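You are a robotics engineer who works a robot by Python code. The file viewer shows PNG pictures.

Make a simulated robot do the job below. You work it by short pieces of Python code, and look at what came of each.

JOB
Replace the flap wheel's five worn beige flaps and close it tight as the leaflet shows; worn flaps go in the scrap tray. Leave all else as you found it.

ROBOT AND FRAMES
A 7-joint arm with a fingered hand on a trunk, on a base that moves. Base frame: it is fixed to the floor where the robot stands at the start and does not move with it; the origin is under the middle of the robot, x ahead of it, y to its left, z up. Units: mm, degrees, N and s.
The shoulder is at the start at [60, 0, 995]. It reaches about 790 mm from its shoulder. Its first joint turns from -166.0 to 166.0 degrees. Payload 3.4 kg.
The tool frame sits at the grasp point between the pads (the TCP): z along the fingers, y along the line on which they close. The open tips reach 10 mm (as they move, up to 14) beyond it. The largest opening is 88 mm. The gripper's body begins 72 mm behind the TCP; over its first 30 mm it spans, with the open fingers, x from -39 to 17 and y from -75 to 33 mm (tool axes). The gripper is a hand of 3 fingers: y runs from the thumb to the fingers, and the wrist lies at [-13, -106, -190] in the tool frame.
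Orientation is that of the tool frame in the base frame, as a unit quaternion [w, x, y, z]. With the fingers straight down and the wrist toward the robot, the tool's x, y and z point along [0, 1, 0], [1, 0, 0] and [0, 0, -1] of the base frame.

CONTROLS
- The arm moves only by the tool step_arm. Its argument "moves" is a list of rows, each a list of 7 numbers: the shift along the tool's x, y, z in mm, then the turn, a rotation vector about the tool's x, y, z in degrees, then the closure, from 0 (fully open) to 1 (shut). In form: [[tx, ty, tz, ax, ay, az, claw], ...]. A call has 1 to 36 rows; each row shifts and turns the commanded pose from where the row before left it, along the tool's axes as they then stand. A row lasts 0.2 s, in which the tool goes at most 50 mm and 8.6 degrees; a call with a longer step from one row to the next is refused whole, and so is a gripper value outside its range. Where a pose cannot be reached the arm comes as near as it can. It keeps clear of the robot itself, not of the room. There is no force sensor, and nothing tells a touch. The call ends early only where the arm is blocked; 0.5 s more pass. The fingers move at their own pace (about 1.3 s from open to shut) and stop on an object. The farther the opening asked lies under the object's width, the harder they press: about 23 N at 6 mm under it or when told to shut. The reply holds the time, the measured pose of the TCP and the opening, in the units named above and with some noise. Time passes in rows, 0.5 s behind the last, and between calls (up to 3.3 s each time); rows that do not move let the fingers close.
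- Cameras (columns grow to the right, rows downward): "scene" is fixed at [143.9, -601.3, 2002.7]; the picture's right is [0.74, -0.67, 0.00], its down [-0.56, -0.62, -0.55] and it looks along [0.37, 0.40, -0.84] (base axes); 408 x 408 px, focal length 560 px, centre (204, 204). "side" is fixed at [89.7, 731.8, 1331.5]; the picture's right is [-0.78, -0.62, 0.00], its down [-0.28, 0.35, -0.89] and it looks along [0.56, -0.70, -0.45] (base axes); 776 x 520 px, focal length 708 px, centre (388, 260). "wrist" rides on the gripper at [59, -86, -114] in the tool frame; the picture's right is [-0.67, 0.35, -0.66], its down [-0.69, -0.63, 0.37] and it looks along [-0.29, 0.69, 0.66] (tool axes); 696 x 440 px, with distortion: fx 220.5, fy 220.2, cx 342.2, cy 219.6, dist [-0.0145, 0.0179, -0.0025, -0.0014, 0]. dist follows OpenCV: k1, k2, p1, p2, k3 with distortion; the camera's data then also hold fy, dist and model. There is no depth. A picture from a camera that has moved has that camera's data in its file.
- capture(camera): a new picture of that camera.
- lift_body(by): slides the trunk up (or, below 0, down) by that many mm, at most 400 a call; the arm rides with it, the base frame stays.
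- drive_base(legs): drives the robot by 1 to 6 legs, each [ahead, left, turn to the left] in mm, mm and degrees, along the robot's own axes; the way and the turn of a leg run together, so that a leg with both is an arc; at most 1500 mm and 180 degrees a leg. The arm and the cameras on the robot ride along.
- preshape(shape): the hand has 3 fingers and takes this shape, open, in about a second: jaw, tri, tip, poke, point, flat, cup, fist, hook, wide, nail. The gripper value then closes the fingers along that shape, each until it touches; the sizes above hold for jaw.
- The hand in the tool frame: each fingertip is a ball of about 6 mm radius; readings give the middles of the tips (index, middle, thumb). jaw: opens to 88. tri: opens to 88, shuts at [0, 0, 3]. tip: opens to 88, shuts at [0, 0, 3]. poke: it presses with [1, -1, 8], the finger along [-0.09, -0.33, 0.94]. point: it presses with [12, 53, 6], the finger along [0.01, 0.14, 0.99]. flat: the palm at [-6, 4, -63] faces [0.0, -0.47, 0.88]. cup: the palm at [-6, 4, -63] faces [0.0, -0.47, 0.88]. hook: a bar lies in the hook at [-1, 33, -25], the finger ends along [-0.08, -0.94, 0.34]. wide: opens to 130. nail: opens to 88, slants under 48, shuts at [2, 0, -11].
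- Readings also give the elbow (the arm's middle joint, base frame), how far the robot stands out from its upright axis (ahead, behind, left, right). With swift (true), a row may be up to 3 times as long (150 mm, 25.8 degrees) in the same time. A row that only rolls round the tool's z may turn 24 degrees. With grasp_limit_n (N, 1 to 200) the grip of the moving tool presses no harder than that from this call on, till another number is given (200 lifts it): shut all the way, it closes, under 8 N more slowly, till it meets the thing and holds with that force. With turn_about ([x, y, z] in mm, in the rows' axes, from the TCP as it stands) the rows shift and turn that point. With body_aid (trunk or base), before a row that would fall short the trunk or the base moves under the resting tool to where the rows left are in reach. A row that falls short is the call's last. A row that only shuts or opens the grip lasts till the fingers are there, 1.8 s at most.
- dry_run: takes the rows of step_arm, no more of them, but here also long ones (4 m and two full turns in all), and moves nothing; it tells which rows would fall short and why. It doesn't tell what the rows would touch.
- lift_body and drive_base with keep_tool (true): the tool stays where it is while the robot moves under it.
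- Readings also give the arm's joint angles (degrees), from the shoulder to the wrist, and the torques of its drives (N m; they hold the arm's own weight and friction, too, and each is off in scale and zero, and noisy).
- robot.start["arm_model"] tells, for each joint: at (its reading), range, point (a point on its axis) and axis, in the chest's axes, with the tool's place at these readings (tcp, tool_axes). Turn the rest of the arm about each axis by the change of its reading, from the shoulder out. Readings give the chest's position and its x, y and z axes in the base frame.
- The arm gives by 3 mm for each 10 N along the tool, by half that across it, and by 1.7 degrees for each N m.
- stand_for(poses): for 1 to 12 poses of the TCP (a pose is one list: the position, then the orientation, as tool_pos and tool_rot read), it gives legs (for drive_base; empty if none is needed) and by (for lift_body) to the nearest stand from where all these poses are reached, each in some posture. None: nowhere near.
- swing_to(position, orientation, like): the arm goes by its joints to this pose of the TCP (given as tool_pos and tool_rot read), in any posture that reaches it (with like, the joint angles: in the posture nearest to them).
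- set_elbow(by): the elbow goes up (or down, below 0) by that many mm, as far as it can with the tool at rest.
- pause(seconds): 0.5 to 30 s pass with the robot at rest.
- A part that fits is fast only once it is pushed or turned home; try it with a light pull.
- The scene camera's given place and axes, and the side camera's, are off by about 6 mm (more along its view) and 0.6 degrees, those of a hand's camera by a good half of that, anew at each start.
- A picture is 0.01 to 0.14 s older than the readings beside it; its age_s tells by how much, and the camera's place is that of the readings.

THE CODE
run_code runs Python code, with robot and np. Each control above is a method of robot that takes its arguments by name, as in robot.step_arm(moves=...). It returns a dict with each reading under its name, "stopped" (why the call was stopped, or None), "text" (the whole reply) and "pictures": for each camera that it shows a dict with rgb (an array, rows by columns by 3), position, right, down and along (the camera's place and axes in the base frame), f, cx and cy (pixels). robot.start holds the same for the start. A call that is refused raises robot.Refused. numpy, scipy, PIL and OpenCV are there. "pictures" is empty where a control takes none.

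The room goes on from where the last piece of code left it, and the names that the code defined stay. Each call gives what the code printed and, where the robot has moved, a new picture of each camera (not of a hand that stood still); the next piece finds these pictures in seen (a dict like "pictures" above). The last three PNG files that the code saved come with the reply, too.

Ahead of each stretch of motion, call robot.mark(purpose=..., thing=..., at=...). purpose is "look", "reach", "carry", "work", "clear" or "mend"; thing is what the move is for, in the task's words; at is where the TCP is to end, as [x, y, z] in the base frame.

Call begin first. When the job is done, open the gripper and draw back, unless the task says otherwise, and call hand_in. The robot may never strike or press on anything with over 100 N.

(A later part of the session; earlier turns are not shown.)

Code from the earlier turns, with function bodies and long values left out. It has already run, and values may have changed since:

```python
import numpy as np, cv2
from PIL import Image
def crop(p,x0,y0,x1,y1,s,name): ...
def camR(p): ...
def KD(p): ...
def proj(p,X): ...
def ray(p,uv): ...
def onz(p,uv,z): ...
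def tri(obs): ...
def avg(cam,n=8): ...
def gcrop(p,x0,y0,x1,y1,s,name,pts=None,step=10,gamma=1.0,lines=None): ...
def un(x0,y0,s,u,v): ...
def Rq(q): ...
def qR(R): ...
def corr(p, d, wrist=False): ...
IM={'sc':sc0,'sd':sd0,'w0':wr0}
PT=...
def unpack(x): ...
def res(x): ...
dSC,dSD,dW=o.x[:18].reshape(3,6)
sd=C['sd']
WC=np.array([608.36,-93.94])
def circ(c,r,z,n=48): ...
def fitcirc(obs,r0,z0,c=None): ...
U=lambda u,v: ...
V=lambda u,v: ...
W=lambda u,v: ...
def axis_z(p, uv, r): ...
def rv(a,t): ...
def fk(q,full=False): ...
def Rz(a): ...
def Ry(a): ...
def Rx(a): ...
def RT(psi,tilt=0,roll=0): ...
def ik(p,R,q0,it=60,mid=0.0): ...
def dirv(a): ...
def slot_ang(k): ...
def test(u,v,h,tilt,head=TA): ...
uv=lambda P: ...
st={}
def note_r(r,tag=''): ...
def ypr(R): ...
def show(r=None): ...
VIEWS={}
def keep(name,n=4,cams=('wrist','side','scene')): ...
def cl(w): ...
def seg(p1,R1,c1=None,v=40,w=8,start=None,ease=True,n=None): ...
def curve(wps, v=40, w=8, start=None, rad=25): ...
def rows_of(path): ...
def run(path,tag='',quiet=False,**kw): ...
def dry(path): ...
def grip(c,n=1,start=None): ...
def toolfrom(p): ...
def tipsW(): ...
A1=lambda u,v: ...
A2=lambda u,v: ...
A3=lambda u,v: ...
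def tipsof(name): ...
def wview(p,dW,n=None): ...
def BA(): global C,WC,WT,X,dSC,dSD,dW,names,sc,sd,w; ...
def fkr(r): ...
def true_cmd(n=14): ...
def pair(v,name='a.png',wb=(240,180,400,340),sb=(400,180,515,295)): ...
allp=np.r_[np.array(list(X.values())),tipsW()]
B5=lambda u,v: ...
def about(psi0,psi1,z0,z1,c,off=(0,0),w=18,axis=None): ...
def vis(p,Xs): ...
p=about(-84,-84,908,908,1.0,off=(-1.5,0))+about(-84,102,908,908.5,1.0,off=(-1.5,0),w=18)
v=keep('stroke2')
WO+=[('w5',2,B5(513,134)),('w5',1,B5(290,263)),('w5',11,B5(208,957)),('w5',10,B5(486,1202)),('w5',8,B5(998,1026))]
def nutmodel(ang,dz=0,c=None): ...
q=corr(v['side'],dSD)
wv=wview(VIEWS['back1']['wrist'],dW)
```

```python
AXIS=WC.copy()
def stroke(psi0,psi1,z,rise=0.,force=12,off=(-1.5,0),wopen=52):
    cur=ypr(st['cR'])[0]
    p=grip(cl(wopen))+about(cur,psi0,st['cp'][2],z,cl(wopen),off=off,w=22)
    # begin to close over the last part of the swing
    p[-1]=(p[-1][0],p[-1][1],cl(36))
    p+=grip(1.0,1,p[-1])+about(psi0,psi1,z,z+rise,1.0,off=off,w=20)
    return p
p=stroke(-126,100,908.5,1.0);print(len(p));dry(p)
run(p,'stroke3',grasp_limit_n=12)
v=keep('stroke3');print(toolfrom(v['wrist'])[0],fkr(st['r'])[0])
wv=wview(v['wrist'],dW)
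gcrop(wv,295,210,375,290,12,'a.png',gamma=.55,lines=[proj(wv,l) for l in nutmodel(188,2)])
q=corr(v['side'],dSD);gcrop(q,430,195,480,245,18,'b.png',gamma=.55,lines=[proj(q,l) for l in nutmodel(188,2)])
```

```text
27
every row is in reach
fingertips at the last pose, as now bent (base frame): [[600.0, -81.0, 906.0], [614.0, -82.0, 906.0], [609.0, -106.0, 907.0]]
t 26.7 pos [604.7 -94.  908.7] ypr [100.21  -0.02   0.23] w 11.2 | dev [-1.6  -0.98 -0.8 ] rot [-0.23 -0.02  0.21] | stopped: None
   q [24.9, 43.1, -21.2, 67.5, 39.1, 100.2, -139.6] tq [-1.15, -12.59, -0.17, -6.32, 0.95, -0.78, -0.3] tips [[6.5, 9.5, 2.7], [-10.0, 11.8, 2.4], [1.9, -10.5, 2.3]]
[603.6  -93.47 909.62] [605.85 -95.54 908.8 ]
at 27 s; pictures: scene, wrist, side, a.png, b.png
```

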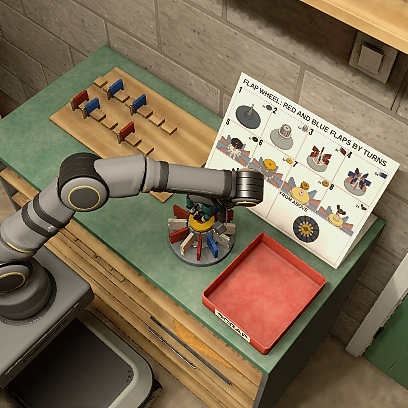

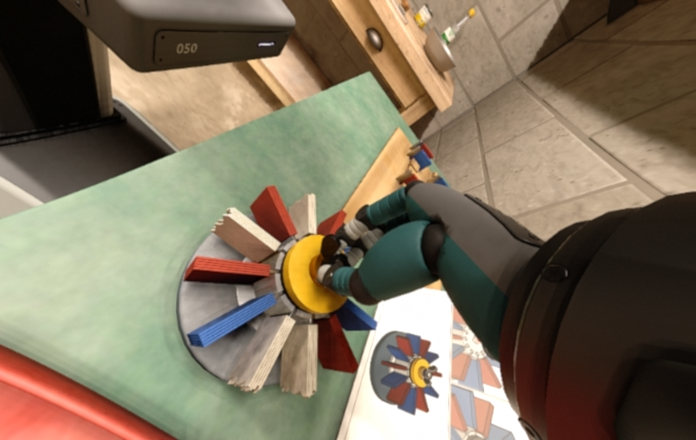

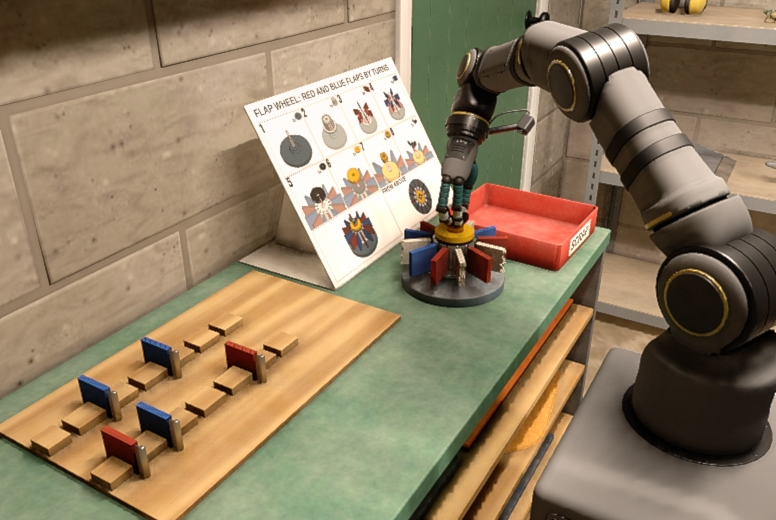

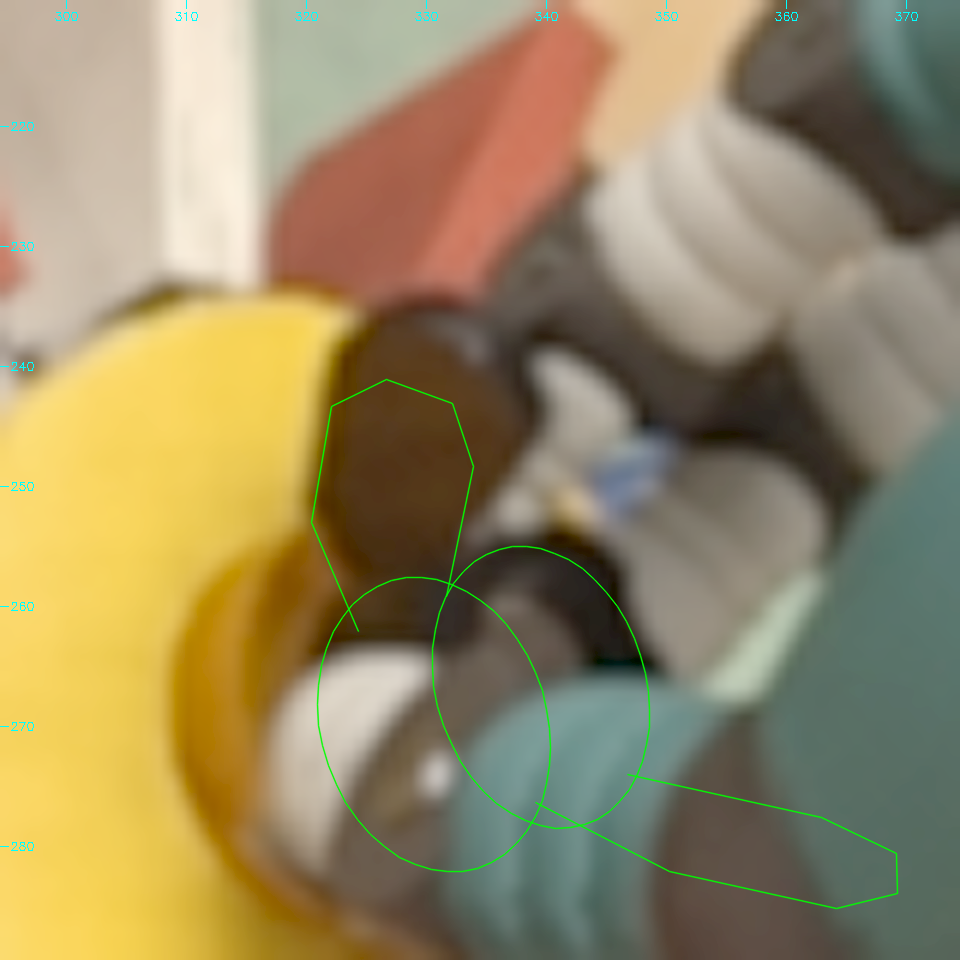

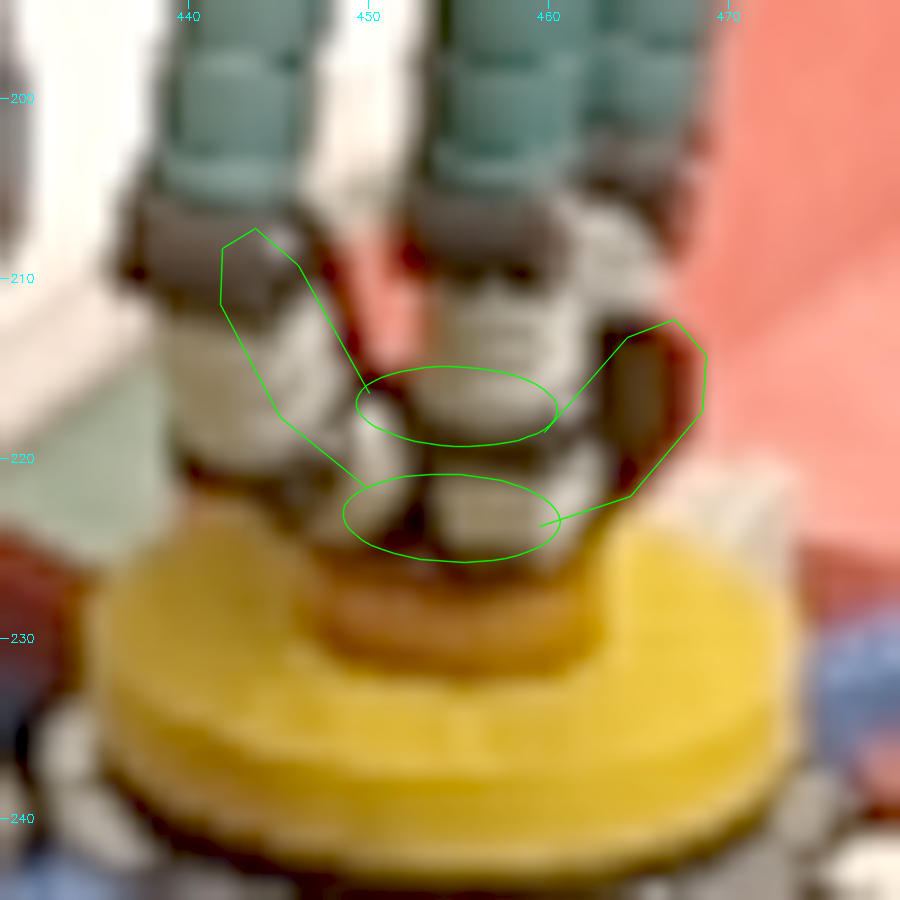

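```python
run(seg(st['cp']+[0,0,4],st['cR'],n=2),'pull1')
v=keep('pull1');print(toolfrom(v['wrist'])[0],fkr(st['r'])[0])
wv=wview(v['wrist'],dW)
gcrop(wv,295,210,375,290,12,'a.png',gamma=.55,lines=[proj(wv,l) for l in nutmodel(178,2)])
q=corr(v['side'],dSD);gcrop(q,430,195,480,245,18,'b.png',gamma=.55,lines=[proj(q,l) for l in nutmodel(178,2)])
```

```text
t 27.4 pos [606.1 -94.  910.8] ypr [100.21  -0.01   0.11] w 11.6 | dev [-0.2  -0.98 -2.7 ] rot [-0.11 -0.01  0.21] | stopped: None
   q [24.9, 43.1, -21.1, 67.2, 39.0, 100.4, -139.5] tq [-1.29, -15.69, -0.18, -7.53, 1.3, -0.6, -0.18] tips [[6.5, 9.5, 2.7], [-8.9, 11.6, 2.2], [0.5, -11.5, 2.5]]
[603.88 -93.97 910.62] [606.62 -95.11 909.95]
at 27 s; pictures: scene, wrist, side, a.png, b.png
```

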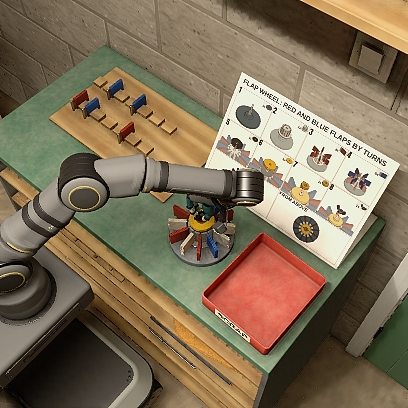

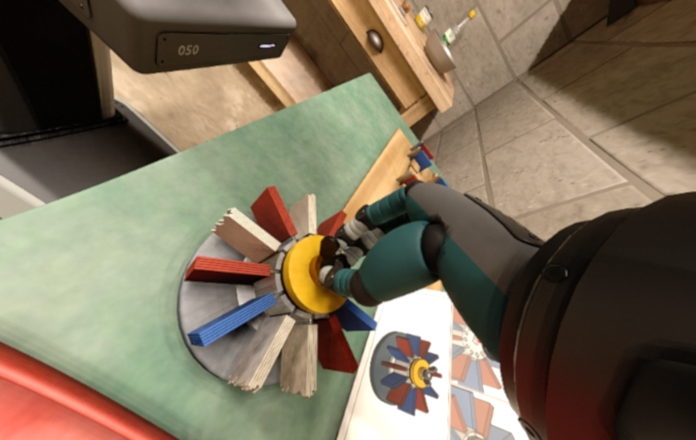

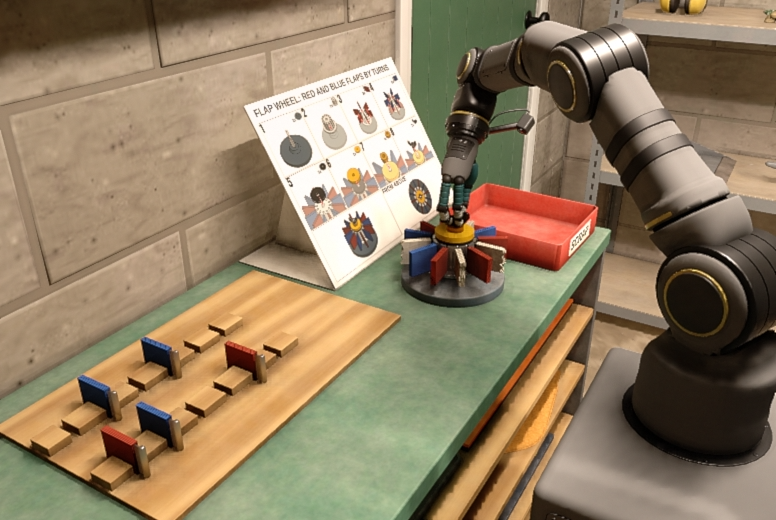

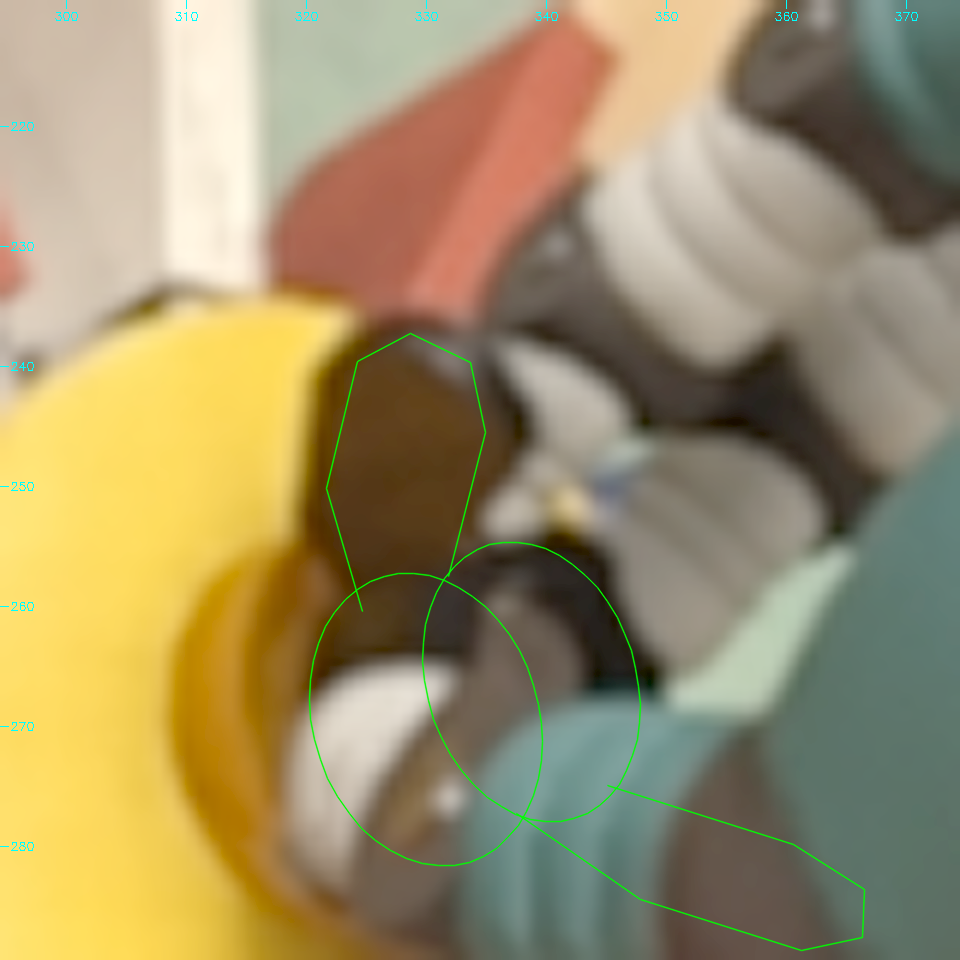

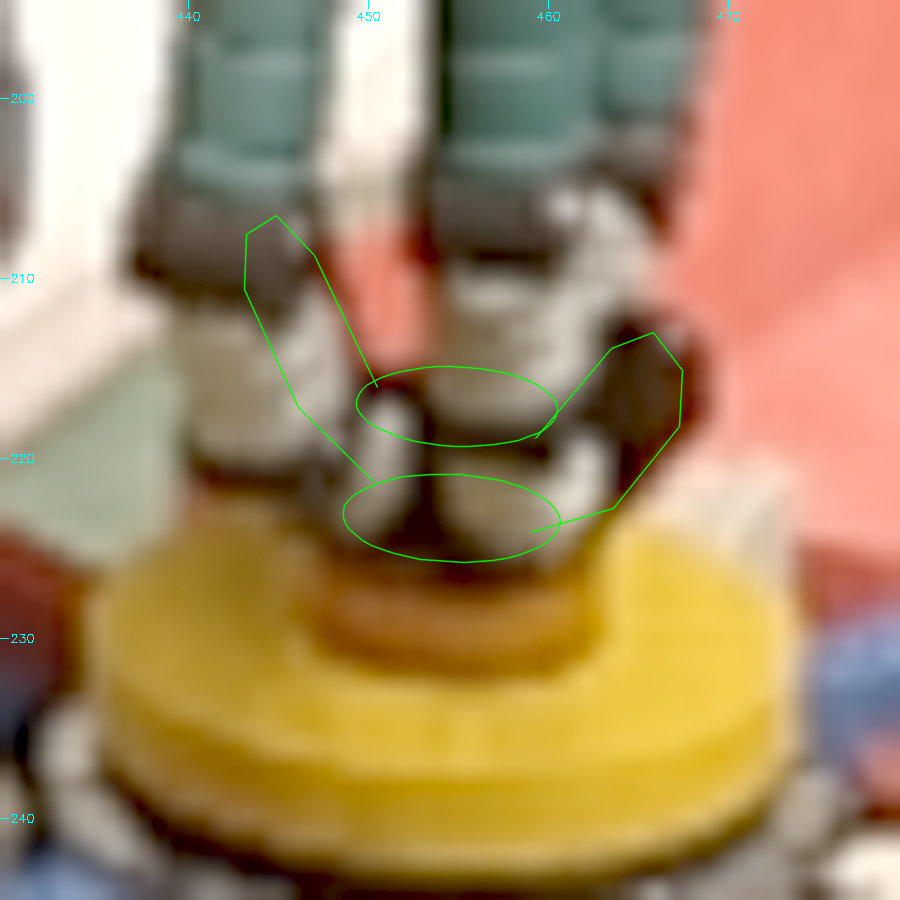

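```python
def back(psi0,z,off=(-1.5,0),wopen=52):
    cur=ypr(st['cR'])[0]
    p=grip(cl(wopen))+about(cur,psi0,st['cp'][2],z,cl(wopen),off=off,w=22);p[-1]=(p[-1][0],p[-1][1],cl(40));return p
def fwd(psi1,rise,off=(-1.5,0),w=20):
    cur=ypr(st['cR'])[0];z=st['cp'][2]
    return grip(1.0)+about(cur,psi1,z,z+rise,1.0,off=off,w=w)
run(back(-88,909.5),'back3')
v=keep('back3');print(toolfrom(v['wrist'])[0],fkr(st['r'])[0])
wv=wview(v['wrist'],dW)
gcrop(wv,300,220,380,300,12,'a.png',gamma=.55,lines=[proj(wv,l) for l in nutmodel(180,2)])
q=corr(v['side'],dSD);a=gcrop(q,435,200,475,240,18,None,gamma=.55,lines=[proj(q,l) for l in nutmodel(180,2)])
q=corr(VIEWS['back1']['side'],dSD);b=gcrop(q,435,200,475,240,18,None,gamma=.55,lines=[proj(q,l) for l in nutmodel(186,2)])
Image.fromarray(np.hstack([b,a])).save('b.png')
```

```text
t 31.6 pos [609.7 -92.1 908.1] ypr [-87.94  -0.12   0.11] w 38.9 | dev [ 0.42  0.61 -1.4 ] rot [ 0.12 -0.11  0.06] | stopped: None
   q [-45.4, 47.7, -80.5, 103.9, 15.7, 51.7, 62.9] tq [-0.12, -7.14, -5.25, -3.8, -0.31, -0.2, 0.11] tips [[5.3, 25.2, 3.4], [-10.3, 25.3, 3.4], [-0.5, -25.2, 2.1]]
[609.09 -93.42 910.4 ] [610.   -92.41 909.34]
at 32 s; pictures: scene, wrist, side, a.png, b.png
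```

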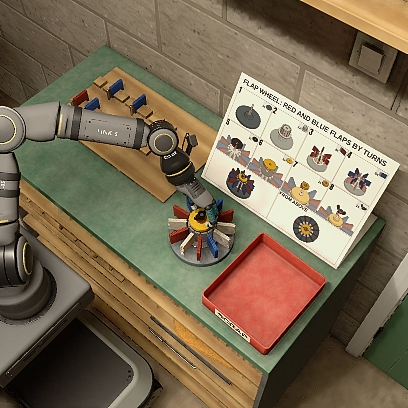

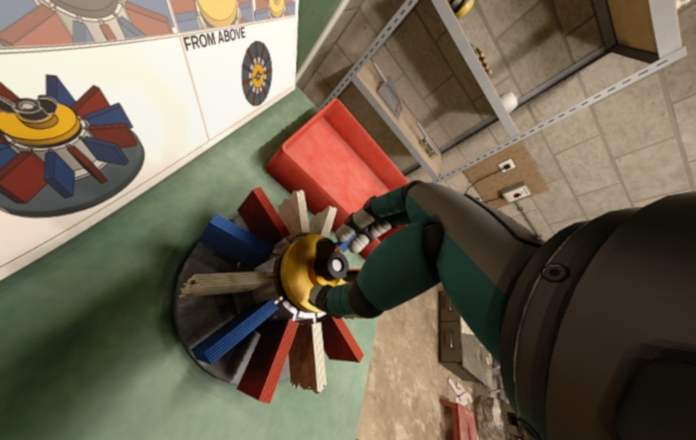

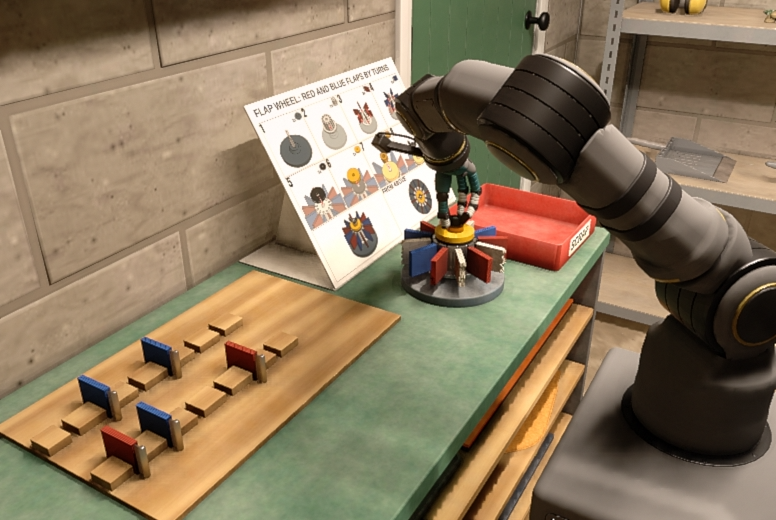

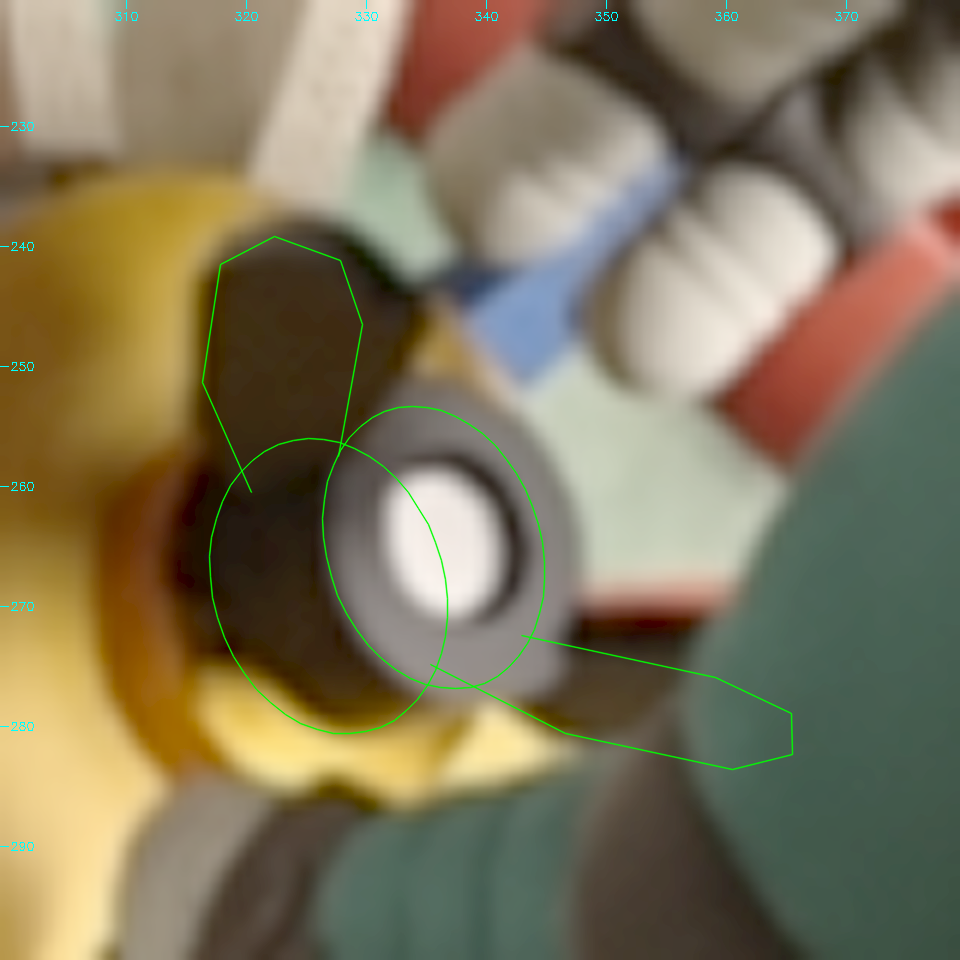

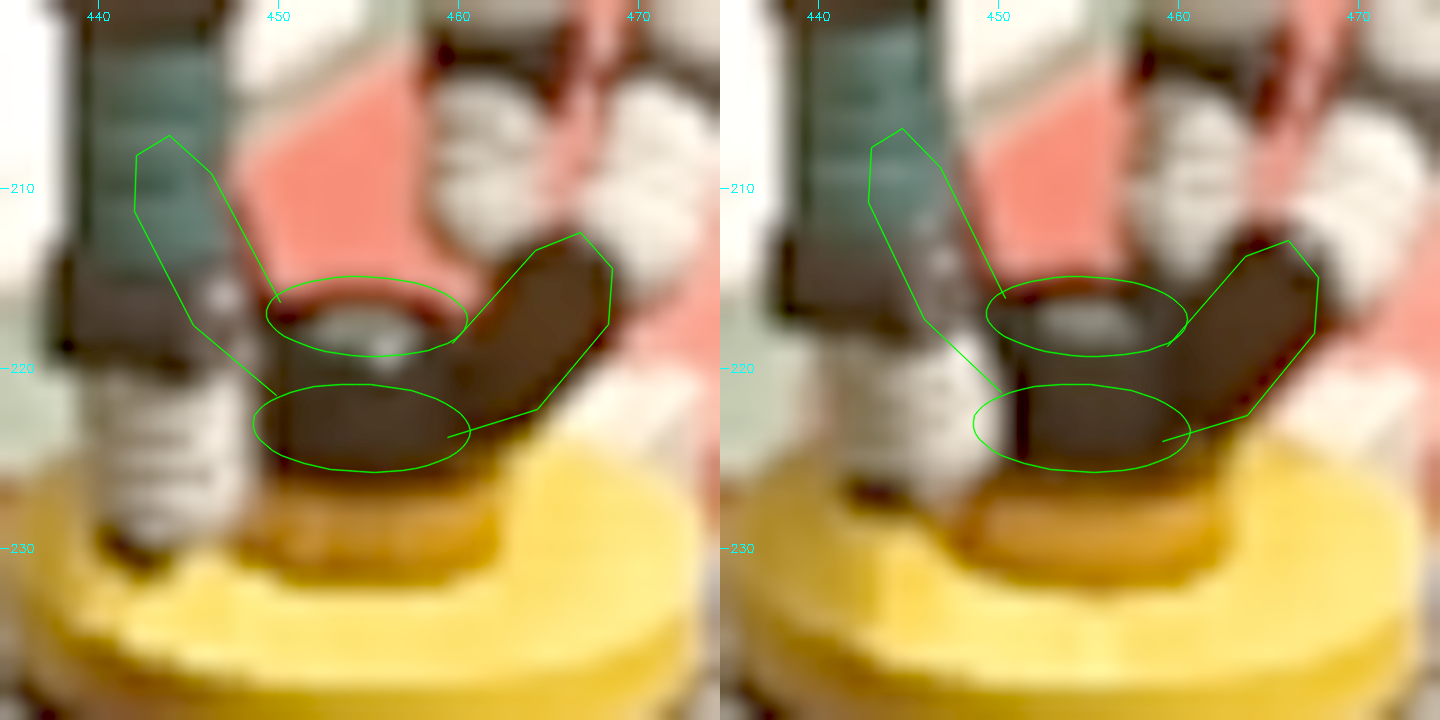

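```python
def fwdpull(psi1=100,pull=4.,off=(-1.5,0)):
    p=fwd(psi1,.7,off);p[-2]=(p[-2][0]+[0,0,pull*.3],)+p[-2][1:];p[-1]=(p[-1][0]+[0,0,pull],)+p[-1][1:];return p
def nutlook(name,ang,dz):
    v=keep(name,3,('wrist','side'));print(toolfrom(v['wrist'])[0],fkr(st['r'])[0],'cmd',st['cp'])
    wv=wview(v['wrist'],dW);q=corr(v['side'],dSD)
    a=gcrop(wv,295,215,375,295,9,None,gamma=.55,lines=[proj(wv,l) for l in nutmodel(ang,dz)])
    b=gcrop(q,435,200,475,240,18,None,gamma=.55,lines=[proj(q,l) for l in nutmodel(ang,dz)])
    Image.fromarray(np.hstack([a,b])).save('a.png');return v
run(fwdpull(),'stroke4');v=nutlook('stroke4',182,2.5)
```

```text
Traceback (most recent call last):
  File "code29", line 10, in <module>
    run(fwdpull(),'stroke4');v=nutlook('stroke4',182,2.5)
    ~~~^^^^^^^^^^^^^^^^^^^^^
  File "code13", line 42, in run
    part=path[i:i+36];r=robot.step_arm(moves=rows_of(part),**kw)
                        ~~~~~~~~~~~~~~^^^^^^^^^^^^^^^^^^^^^^^^^^
Refused: row 12 steps farther than a row can; nothing moved
at 32 s; pictures: scene, wrist, side
```

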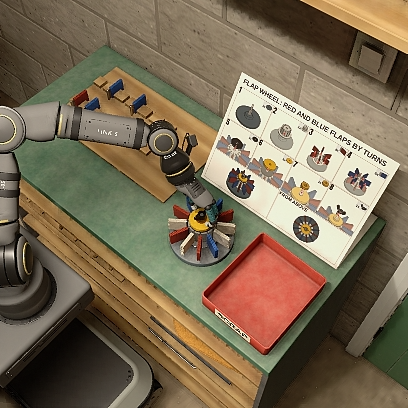

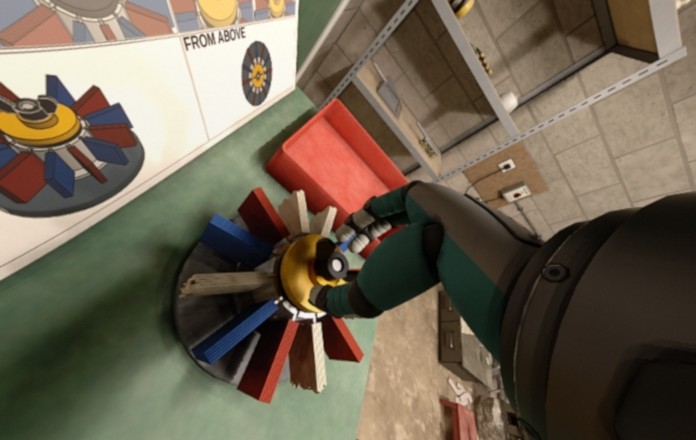

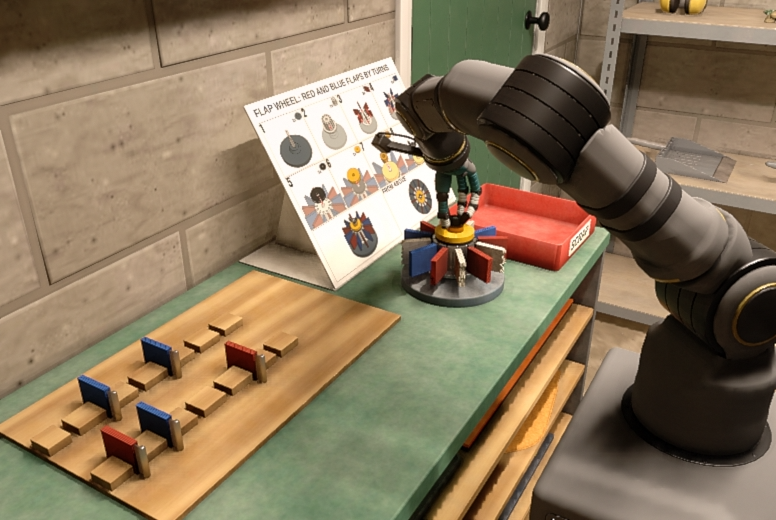

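```python
def fwdpull(psi1=100,pull=4.,off=(-1.5,0)):
    p=fwd(psi1,.7,off);return p+[(p[-1][0]+[0,0,pull],)+p[-1][1:]]
run(fwdpull(),'stroke4');v=nutlook('stroke4',182,2.5)
```

```text
t 36.0 pos [606.2 -93.2 911.6] ypr [100.1    0.32   0.26] w 11.2 | dev [-0.1  -0.18 -2.6 ] rot [-0.2  -0.36  0.1 ] | stopped: None
   q [24.8, 42.6, -21.3, 67.6, 39.2, 100.3, -139.4] tq [0.01, -14.89, -1.43, -6.6, 0.59, 0.23, -0.08] tips [[5.0, 11.5, 3.2], [-10.1, 10.5, 3.0], [1.3, -13.2, 2.5]]
[604.5  -93.44 911.05] [606.11 -93.79 910.98] cmd [606.3  -93.02 914.2 ]
at 36 s; pictures: scene, wrist, side, a.png
```

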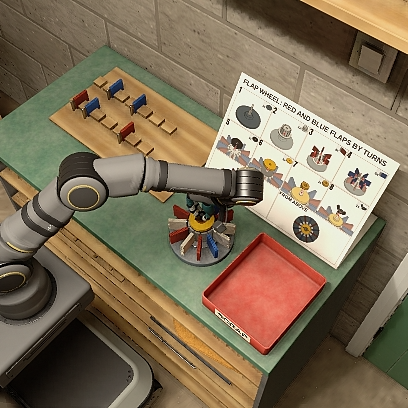

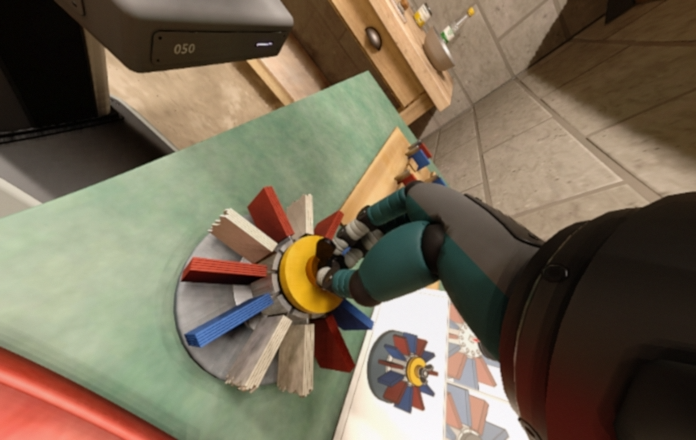

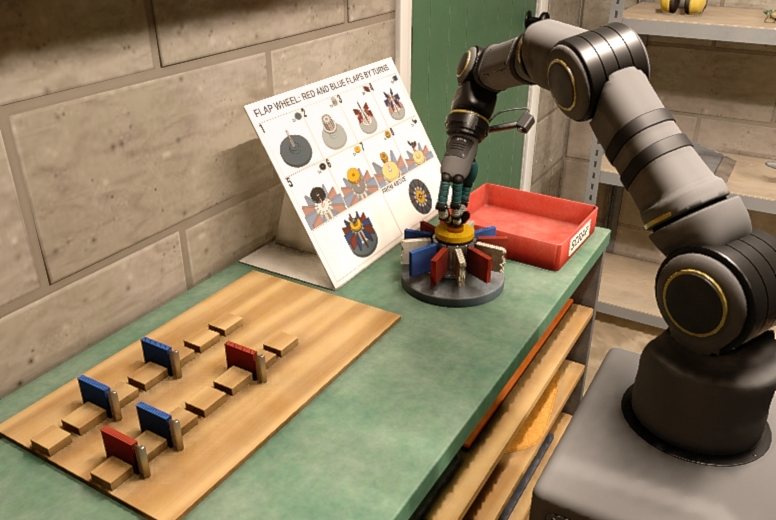

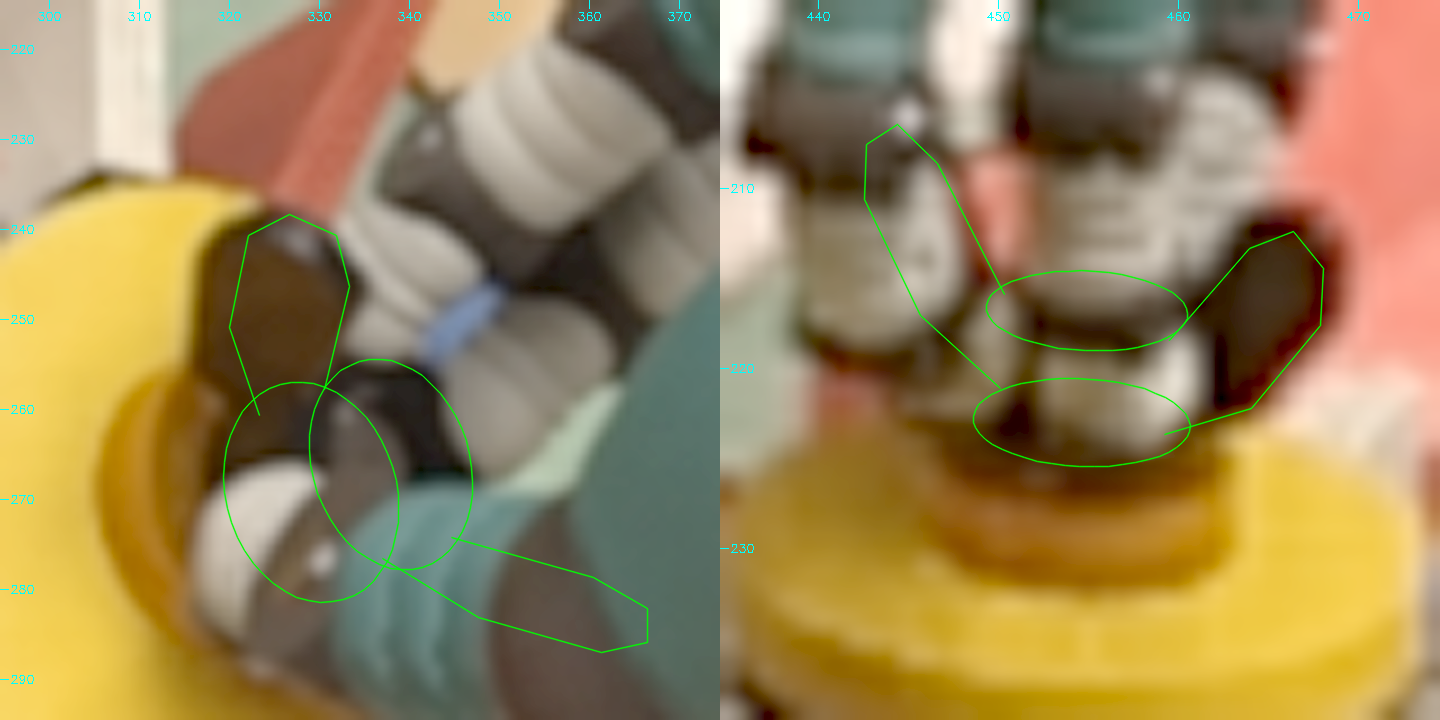

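```python
turns=620;zn=910.2
for i in range(3):
    p=back(-84,zn);st_save=dict(st)
    st['cp'],st['cR'],st['c']=p[-1];p2=fwdpull();st.update(st_save)
    run(p+p2,'stroke');turns+=180;zn+=.7
    dz=fkr(st['r'])[0][2]-st['cp'][2];print('turned',turns,'dz',dz)
    if dz>-1.7: break
v=nutlook('stroke5',186,turns/360*1.4)
```

```text
t 44.3 pos [606.1 -92.2 913.2] ypr [99.76 -0.01  0.11] w 8.5 | dev [-0.2   0.82 -1.7 ] rot [-0.11 -0.01 -0.24] | stopped: None
   q [24.2, 42.7, -22.2, 67.4, 39.9, 100.9, -139.3] tq [0.48, -14.63, -2.17, -6.41, 0.27, 0.26, -0.07] tips [[6.5, 9.8, 3.8], [-9.9, 10.1, 3.7], [0.7, -13.2, 2.1]]
turned 800 dz -1.8662002785312097
t 52.6 pos [605.4 -92.7 914.3] ypr [99.98  0.11  0.01] w 11.0 | dev [-0.9   0.32 -1.3 ] rot [ 0.01 -0.11 -0.02] | stopped: None
   q [26.9, 42.0, -17.7, 67.2, 37.3, 100.1, -138.1] tq [0.6, -14.72, -2.11, -6.6, 0.2, 0.15, -0.05] tips [[4.8, 9.0, 4.0], [-9.9, 10.1, 3.7], [-0.6, -14.0, 2.8]]
turned 980 dz -1.299594377162748
[604.98 -93.22 915.14] [606.35 -92.48 914.3 ] cmd [606.3  -93.02 915.6 ]
at 53 s; pictures: scene, wrist, side, a.png
```

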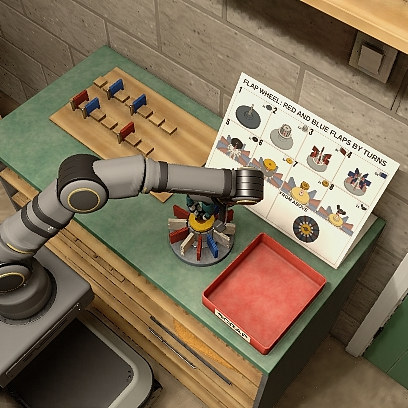

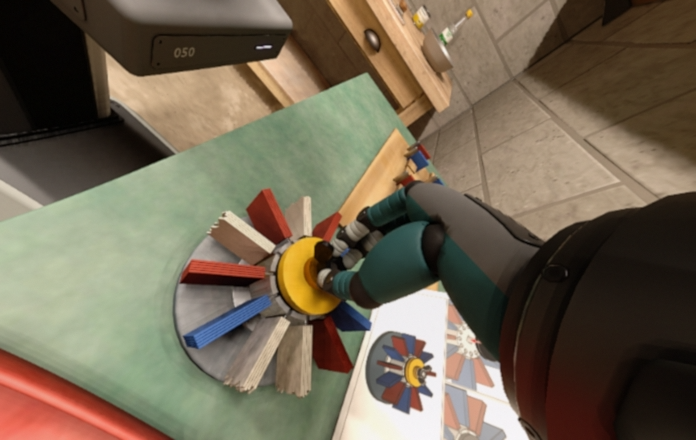

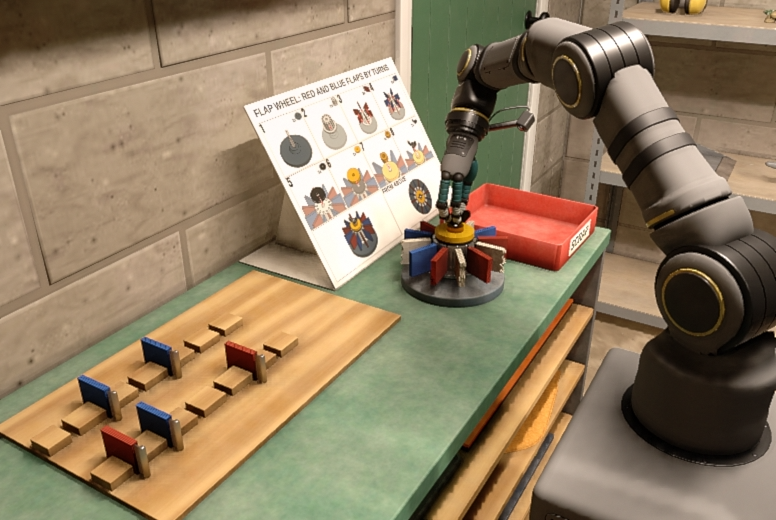

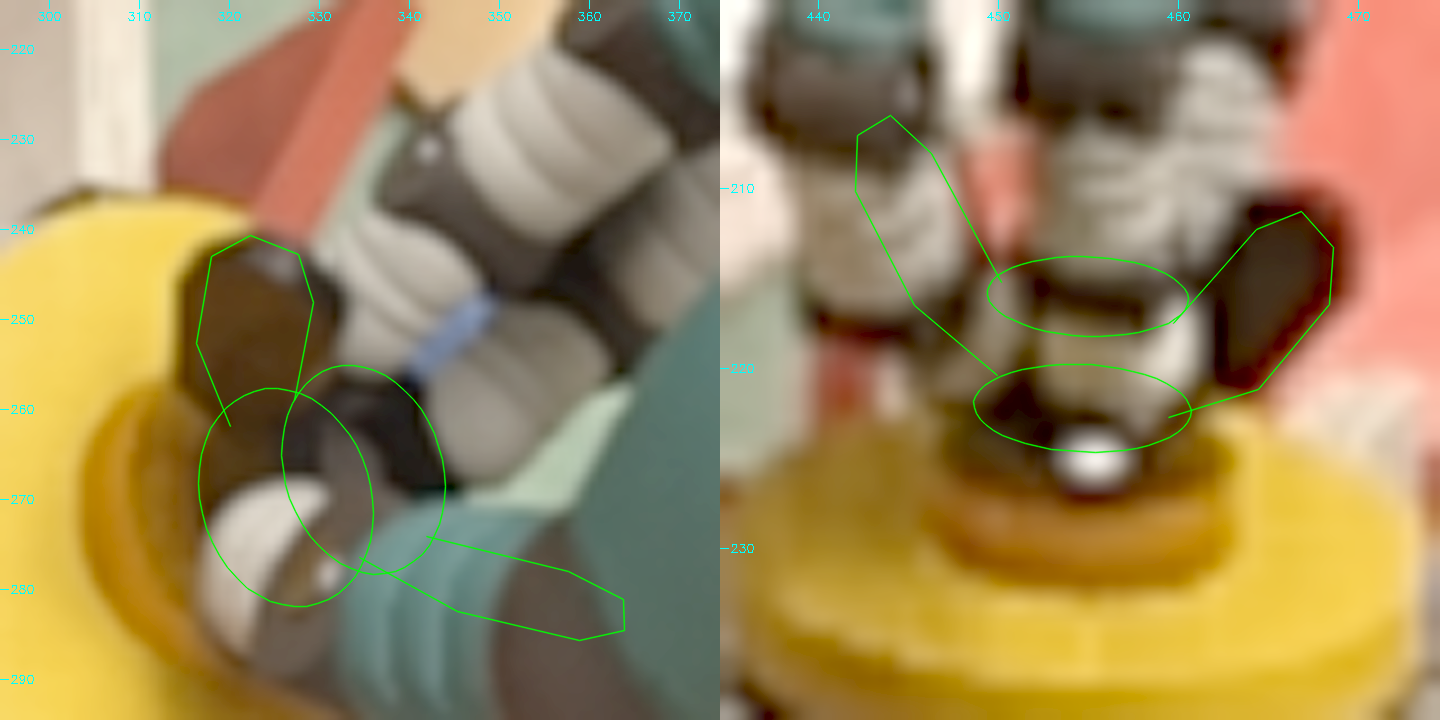

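```python
TH=np.array([0.3,-38.3,3.0])   # thumb tip at an opening of 64
def spin(th0,th1,z0,z1,psi0,psi1,rho=20.,per=12,c=None):
    c=cl(64) if c is None else c;n=int(np.ceil(abs(th1-th0)/360*per));out=[]
    for s in np.arange(1,n+1)/n:
        R=RT(psi0+(psi1-psi0)*s);T=np.r_[AXIS,z0+(z1-z0)*s]+rho*dirv(th0+(th1-th0)*s);out.append((T-R@TH,R,c))
    return out
def thumb_at(th,rho,z,psi,c=None):
    R=RT(psi);return [(np.r_[AXIS,z]+rho*dirv(th)-R@TH,R,cl(64) if c is None else c)]
p=grip(cl(64))+thumb_at(292,29,913.5,98)+thumb_at(310,21,913.5,96)+spin(310,343+720,913.5,916.5,96,40)
print(len(p));dry(p)
robot.mark(purpose='work',thing='wing nut (spin it up the thread)',at=p[-1][0].tolist())
run(p,'spin1');v=nutlook('spin1',186,7)
```

```text
29
every row is in reach
fingertips at the last pose, as now bent (base frame): [[660.0, -64.0, 917.0], [670.0, -76.0, 917.0], [645.0, -84.0, 919.0]]
t 60.1 pos [655.2 -74.3 920. ] ypr [39.95  0.21 -0.1 ] w 64.2 | dev [-1.24 -0.08  0.5 ] rot [-0.1  -0.21 -0.05] | stopped: None
   q [16.7, 26.8, -24.9, 91.2, 53.6, 62.1, -96.2] tq [-0.45, -10.2, -1.15, -4.48, 0.25, -0.01, 0.15] tips [[4.9, 36.7, 2.7], [-9.1, 38.7, 4.0], [0.2, -39.5, 3.3]]
[656.11 -73.91 920.98] [656.76 -74.68 920.18] cmd [656.44 -74.22 919.5 ]
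at 60 s; pictures: scene, wrist, side, a.png
```

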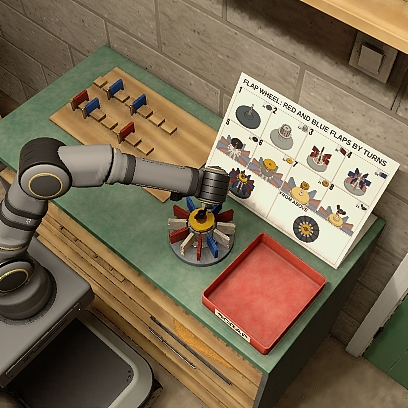

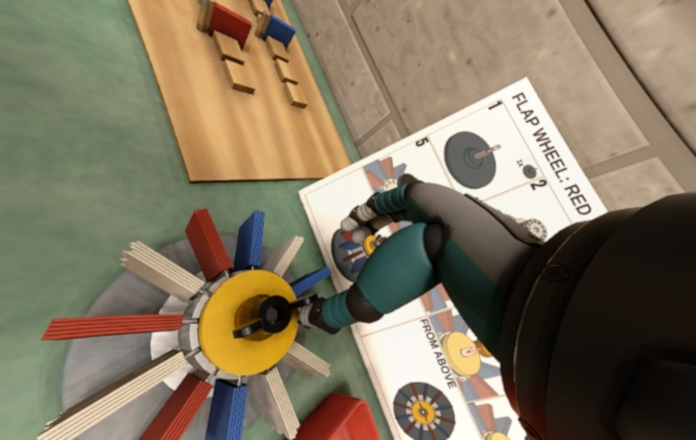

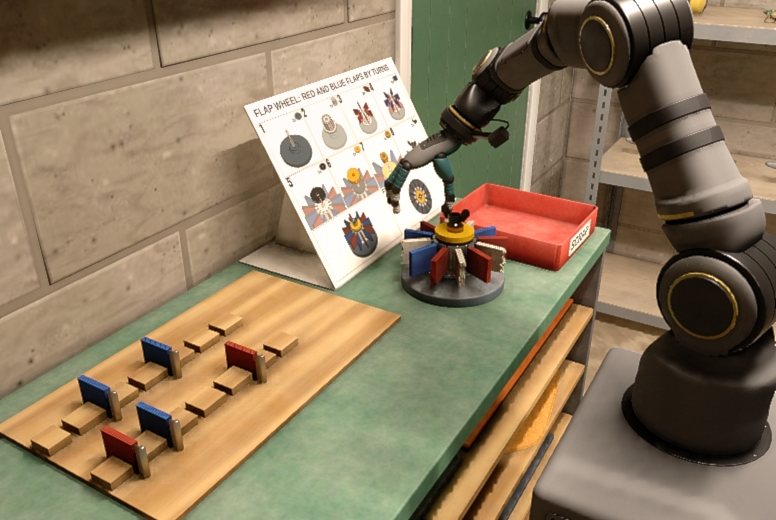

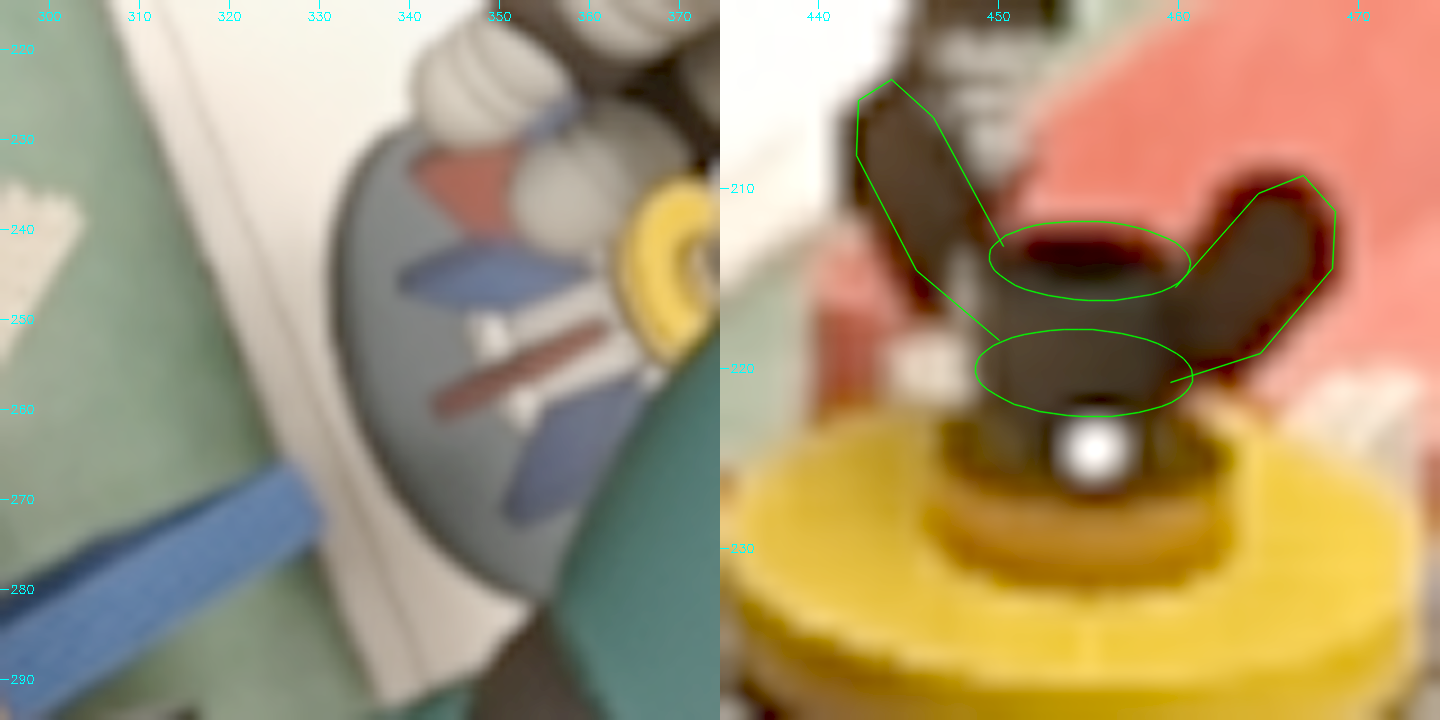

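```python
wv=wview(v['wrist'],dW)
gcrop(wv,220,275,320,355,12,'a.png',gamma=.45,lines=[proj(wv,l) for l in nutmodel(186,6.3)+[circ(WC,4,907.2)]])
gcrop(wv,220,275,320,355,12,'b.png',gamma=.45)
def prof(v,col=(454,457)):
    g=v['side']['rgb'][:,col[0]:col[1],0].astype(float).mean(1)[205:232];return g.round()
for n in ['drive','back1','back3','spin1']: print(n,prof(VIEWS[n]))
print(proj(sd,[np.r_[WC,907]])-proj(sd,[np.r_[WC,917]]))
```

```text
drive [224. 226. 226. 224. 223. 222. 218. 216. 209. 193. 163.  87.  76.  96. 131.  67.  18.  22.  23.  23.  22.  30.  80. 140. 158. 161. 141.]
back1 [239. 241. 243. 243. 241. 240. 240. 241. 242. 235. 174.  87.  80.  86.  78.  39.  23.  27.  27.  26.  24.  31.  69. 124. 146. 142. 117.]
back3 [233. 238. 239. 237. 233. 230. 226. 223. 218. 175.  84.  46.  83.  66.  33.  26.  28.  27.  26.  25.  26.  45.  79. 128. 165. 168. 147.]
spin1 [225. 227. 229. 229. 228. 230. 220. 120.  30.   9.   9.  26.  26.  26.  27.  26.  24.  18.  93. 199. 195.  96.  50. 104. 138. 141. 125.]
[[-0.3   6.18]]
at 60 s; pictures: a.png, b.png
```

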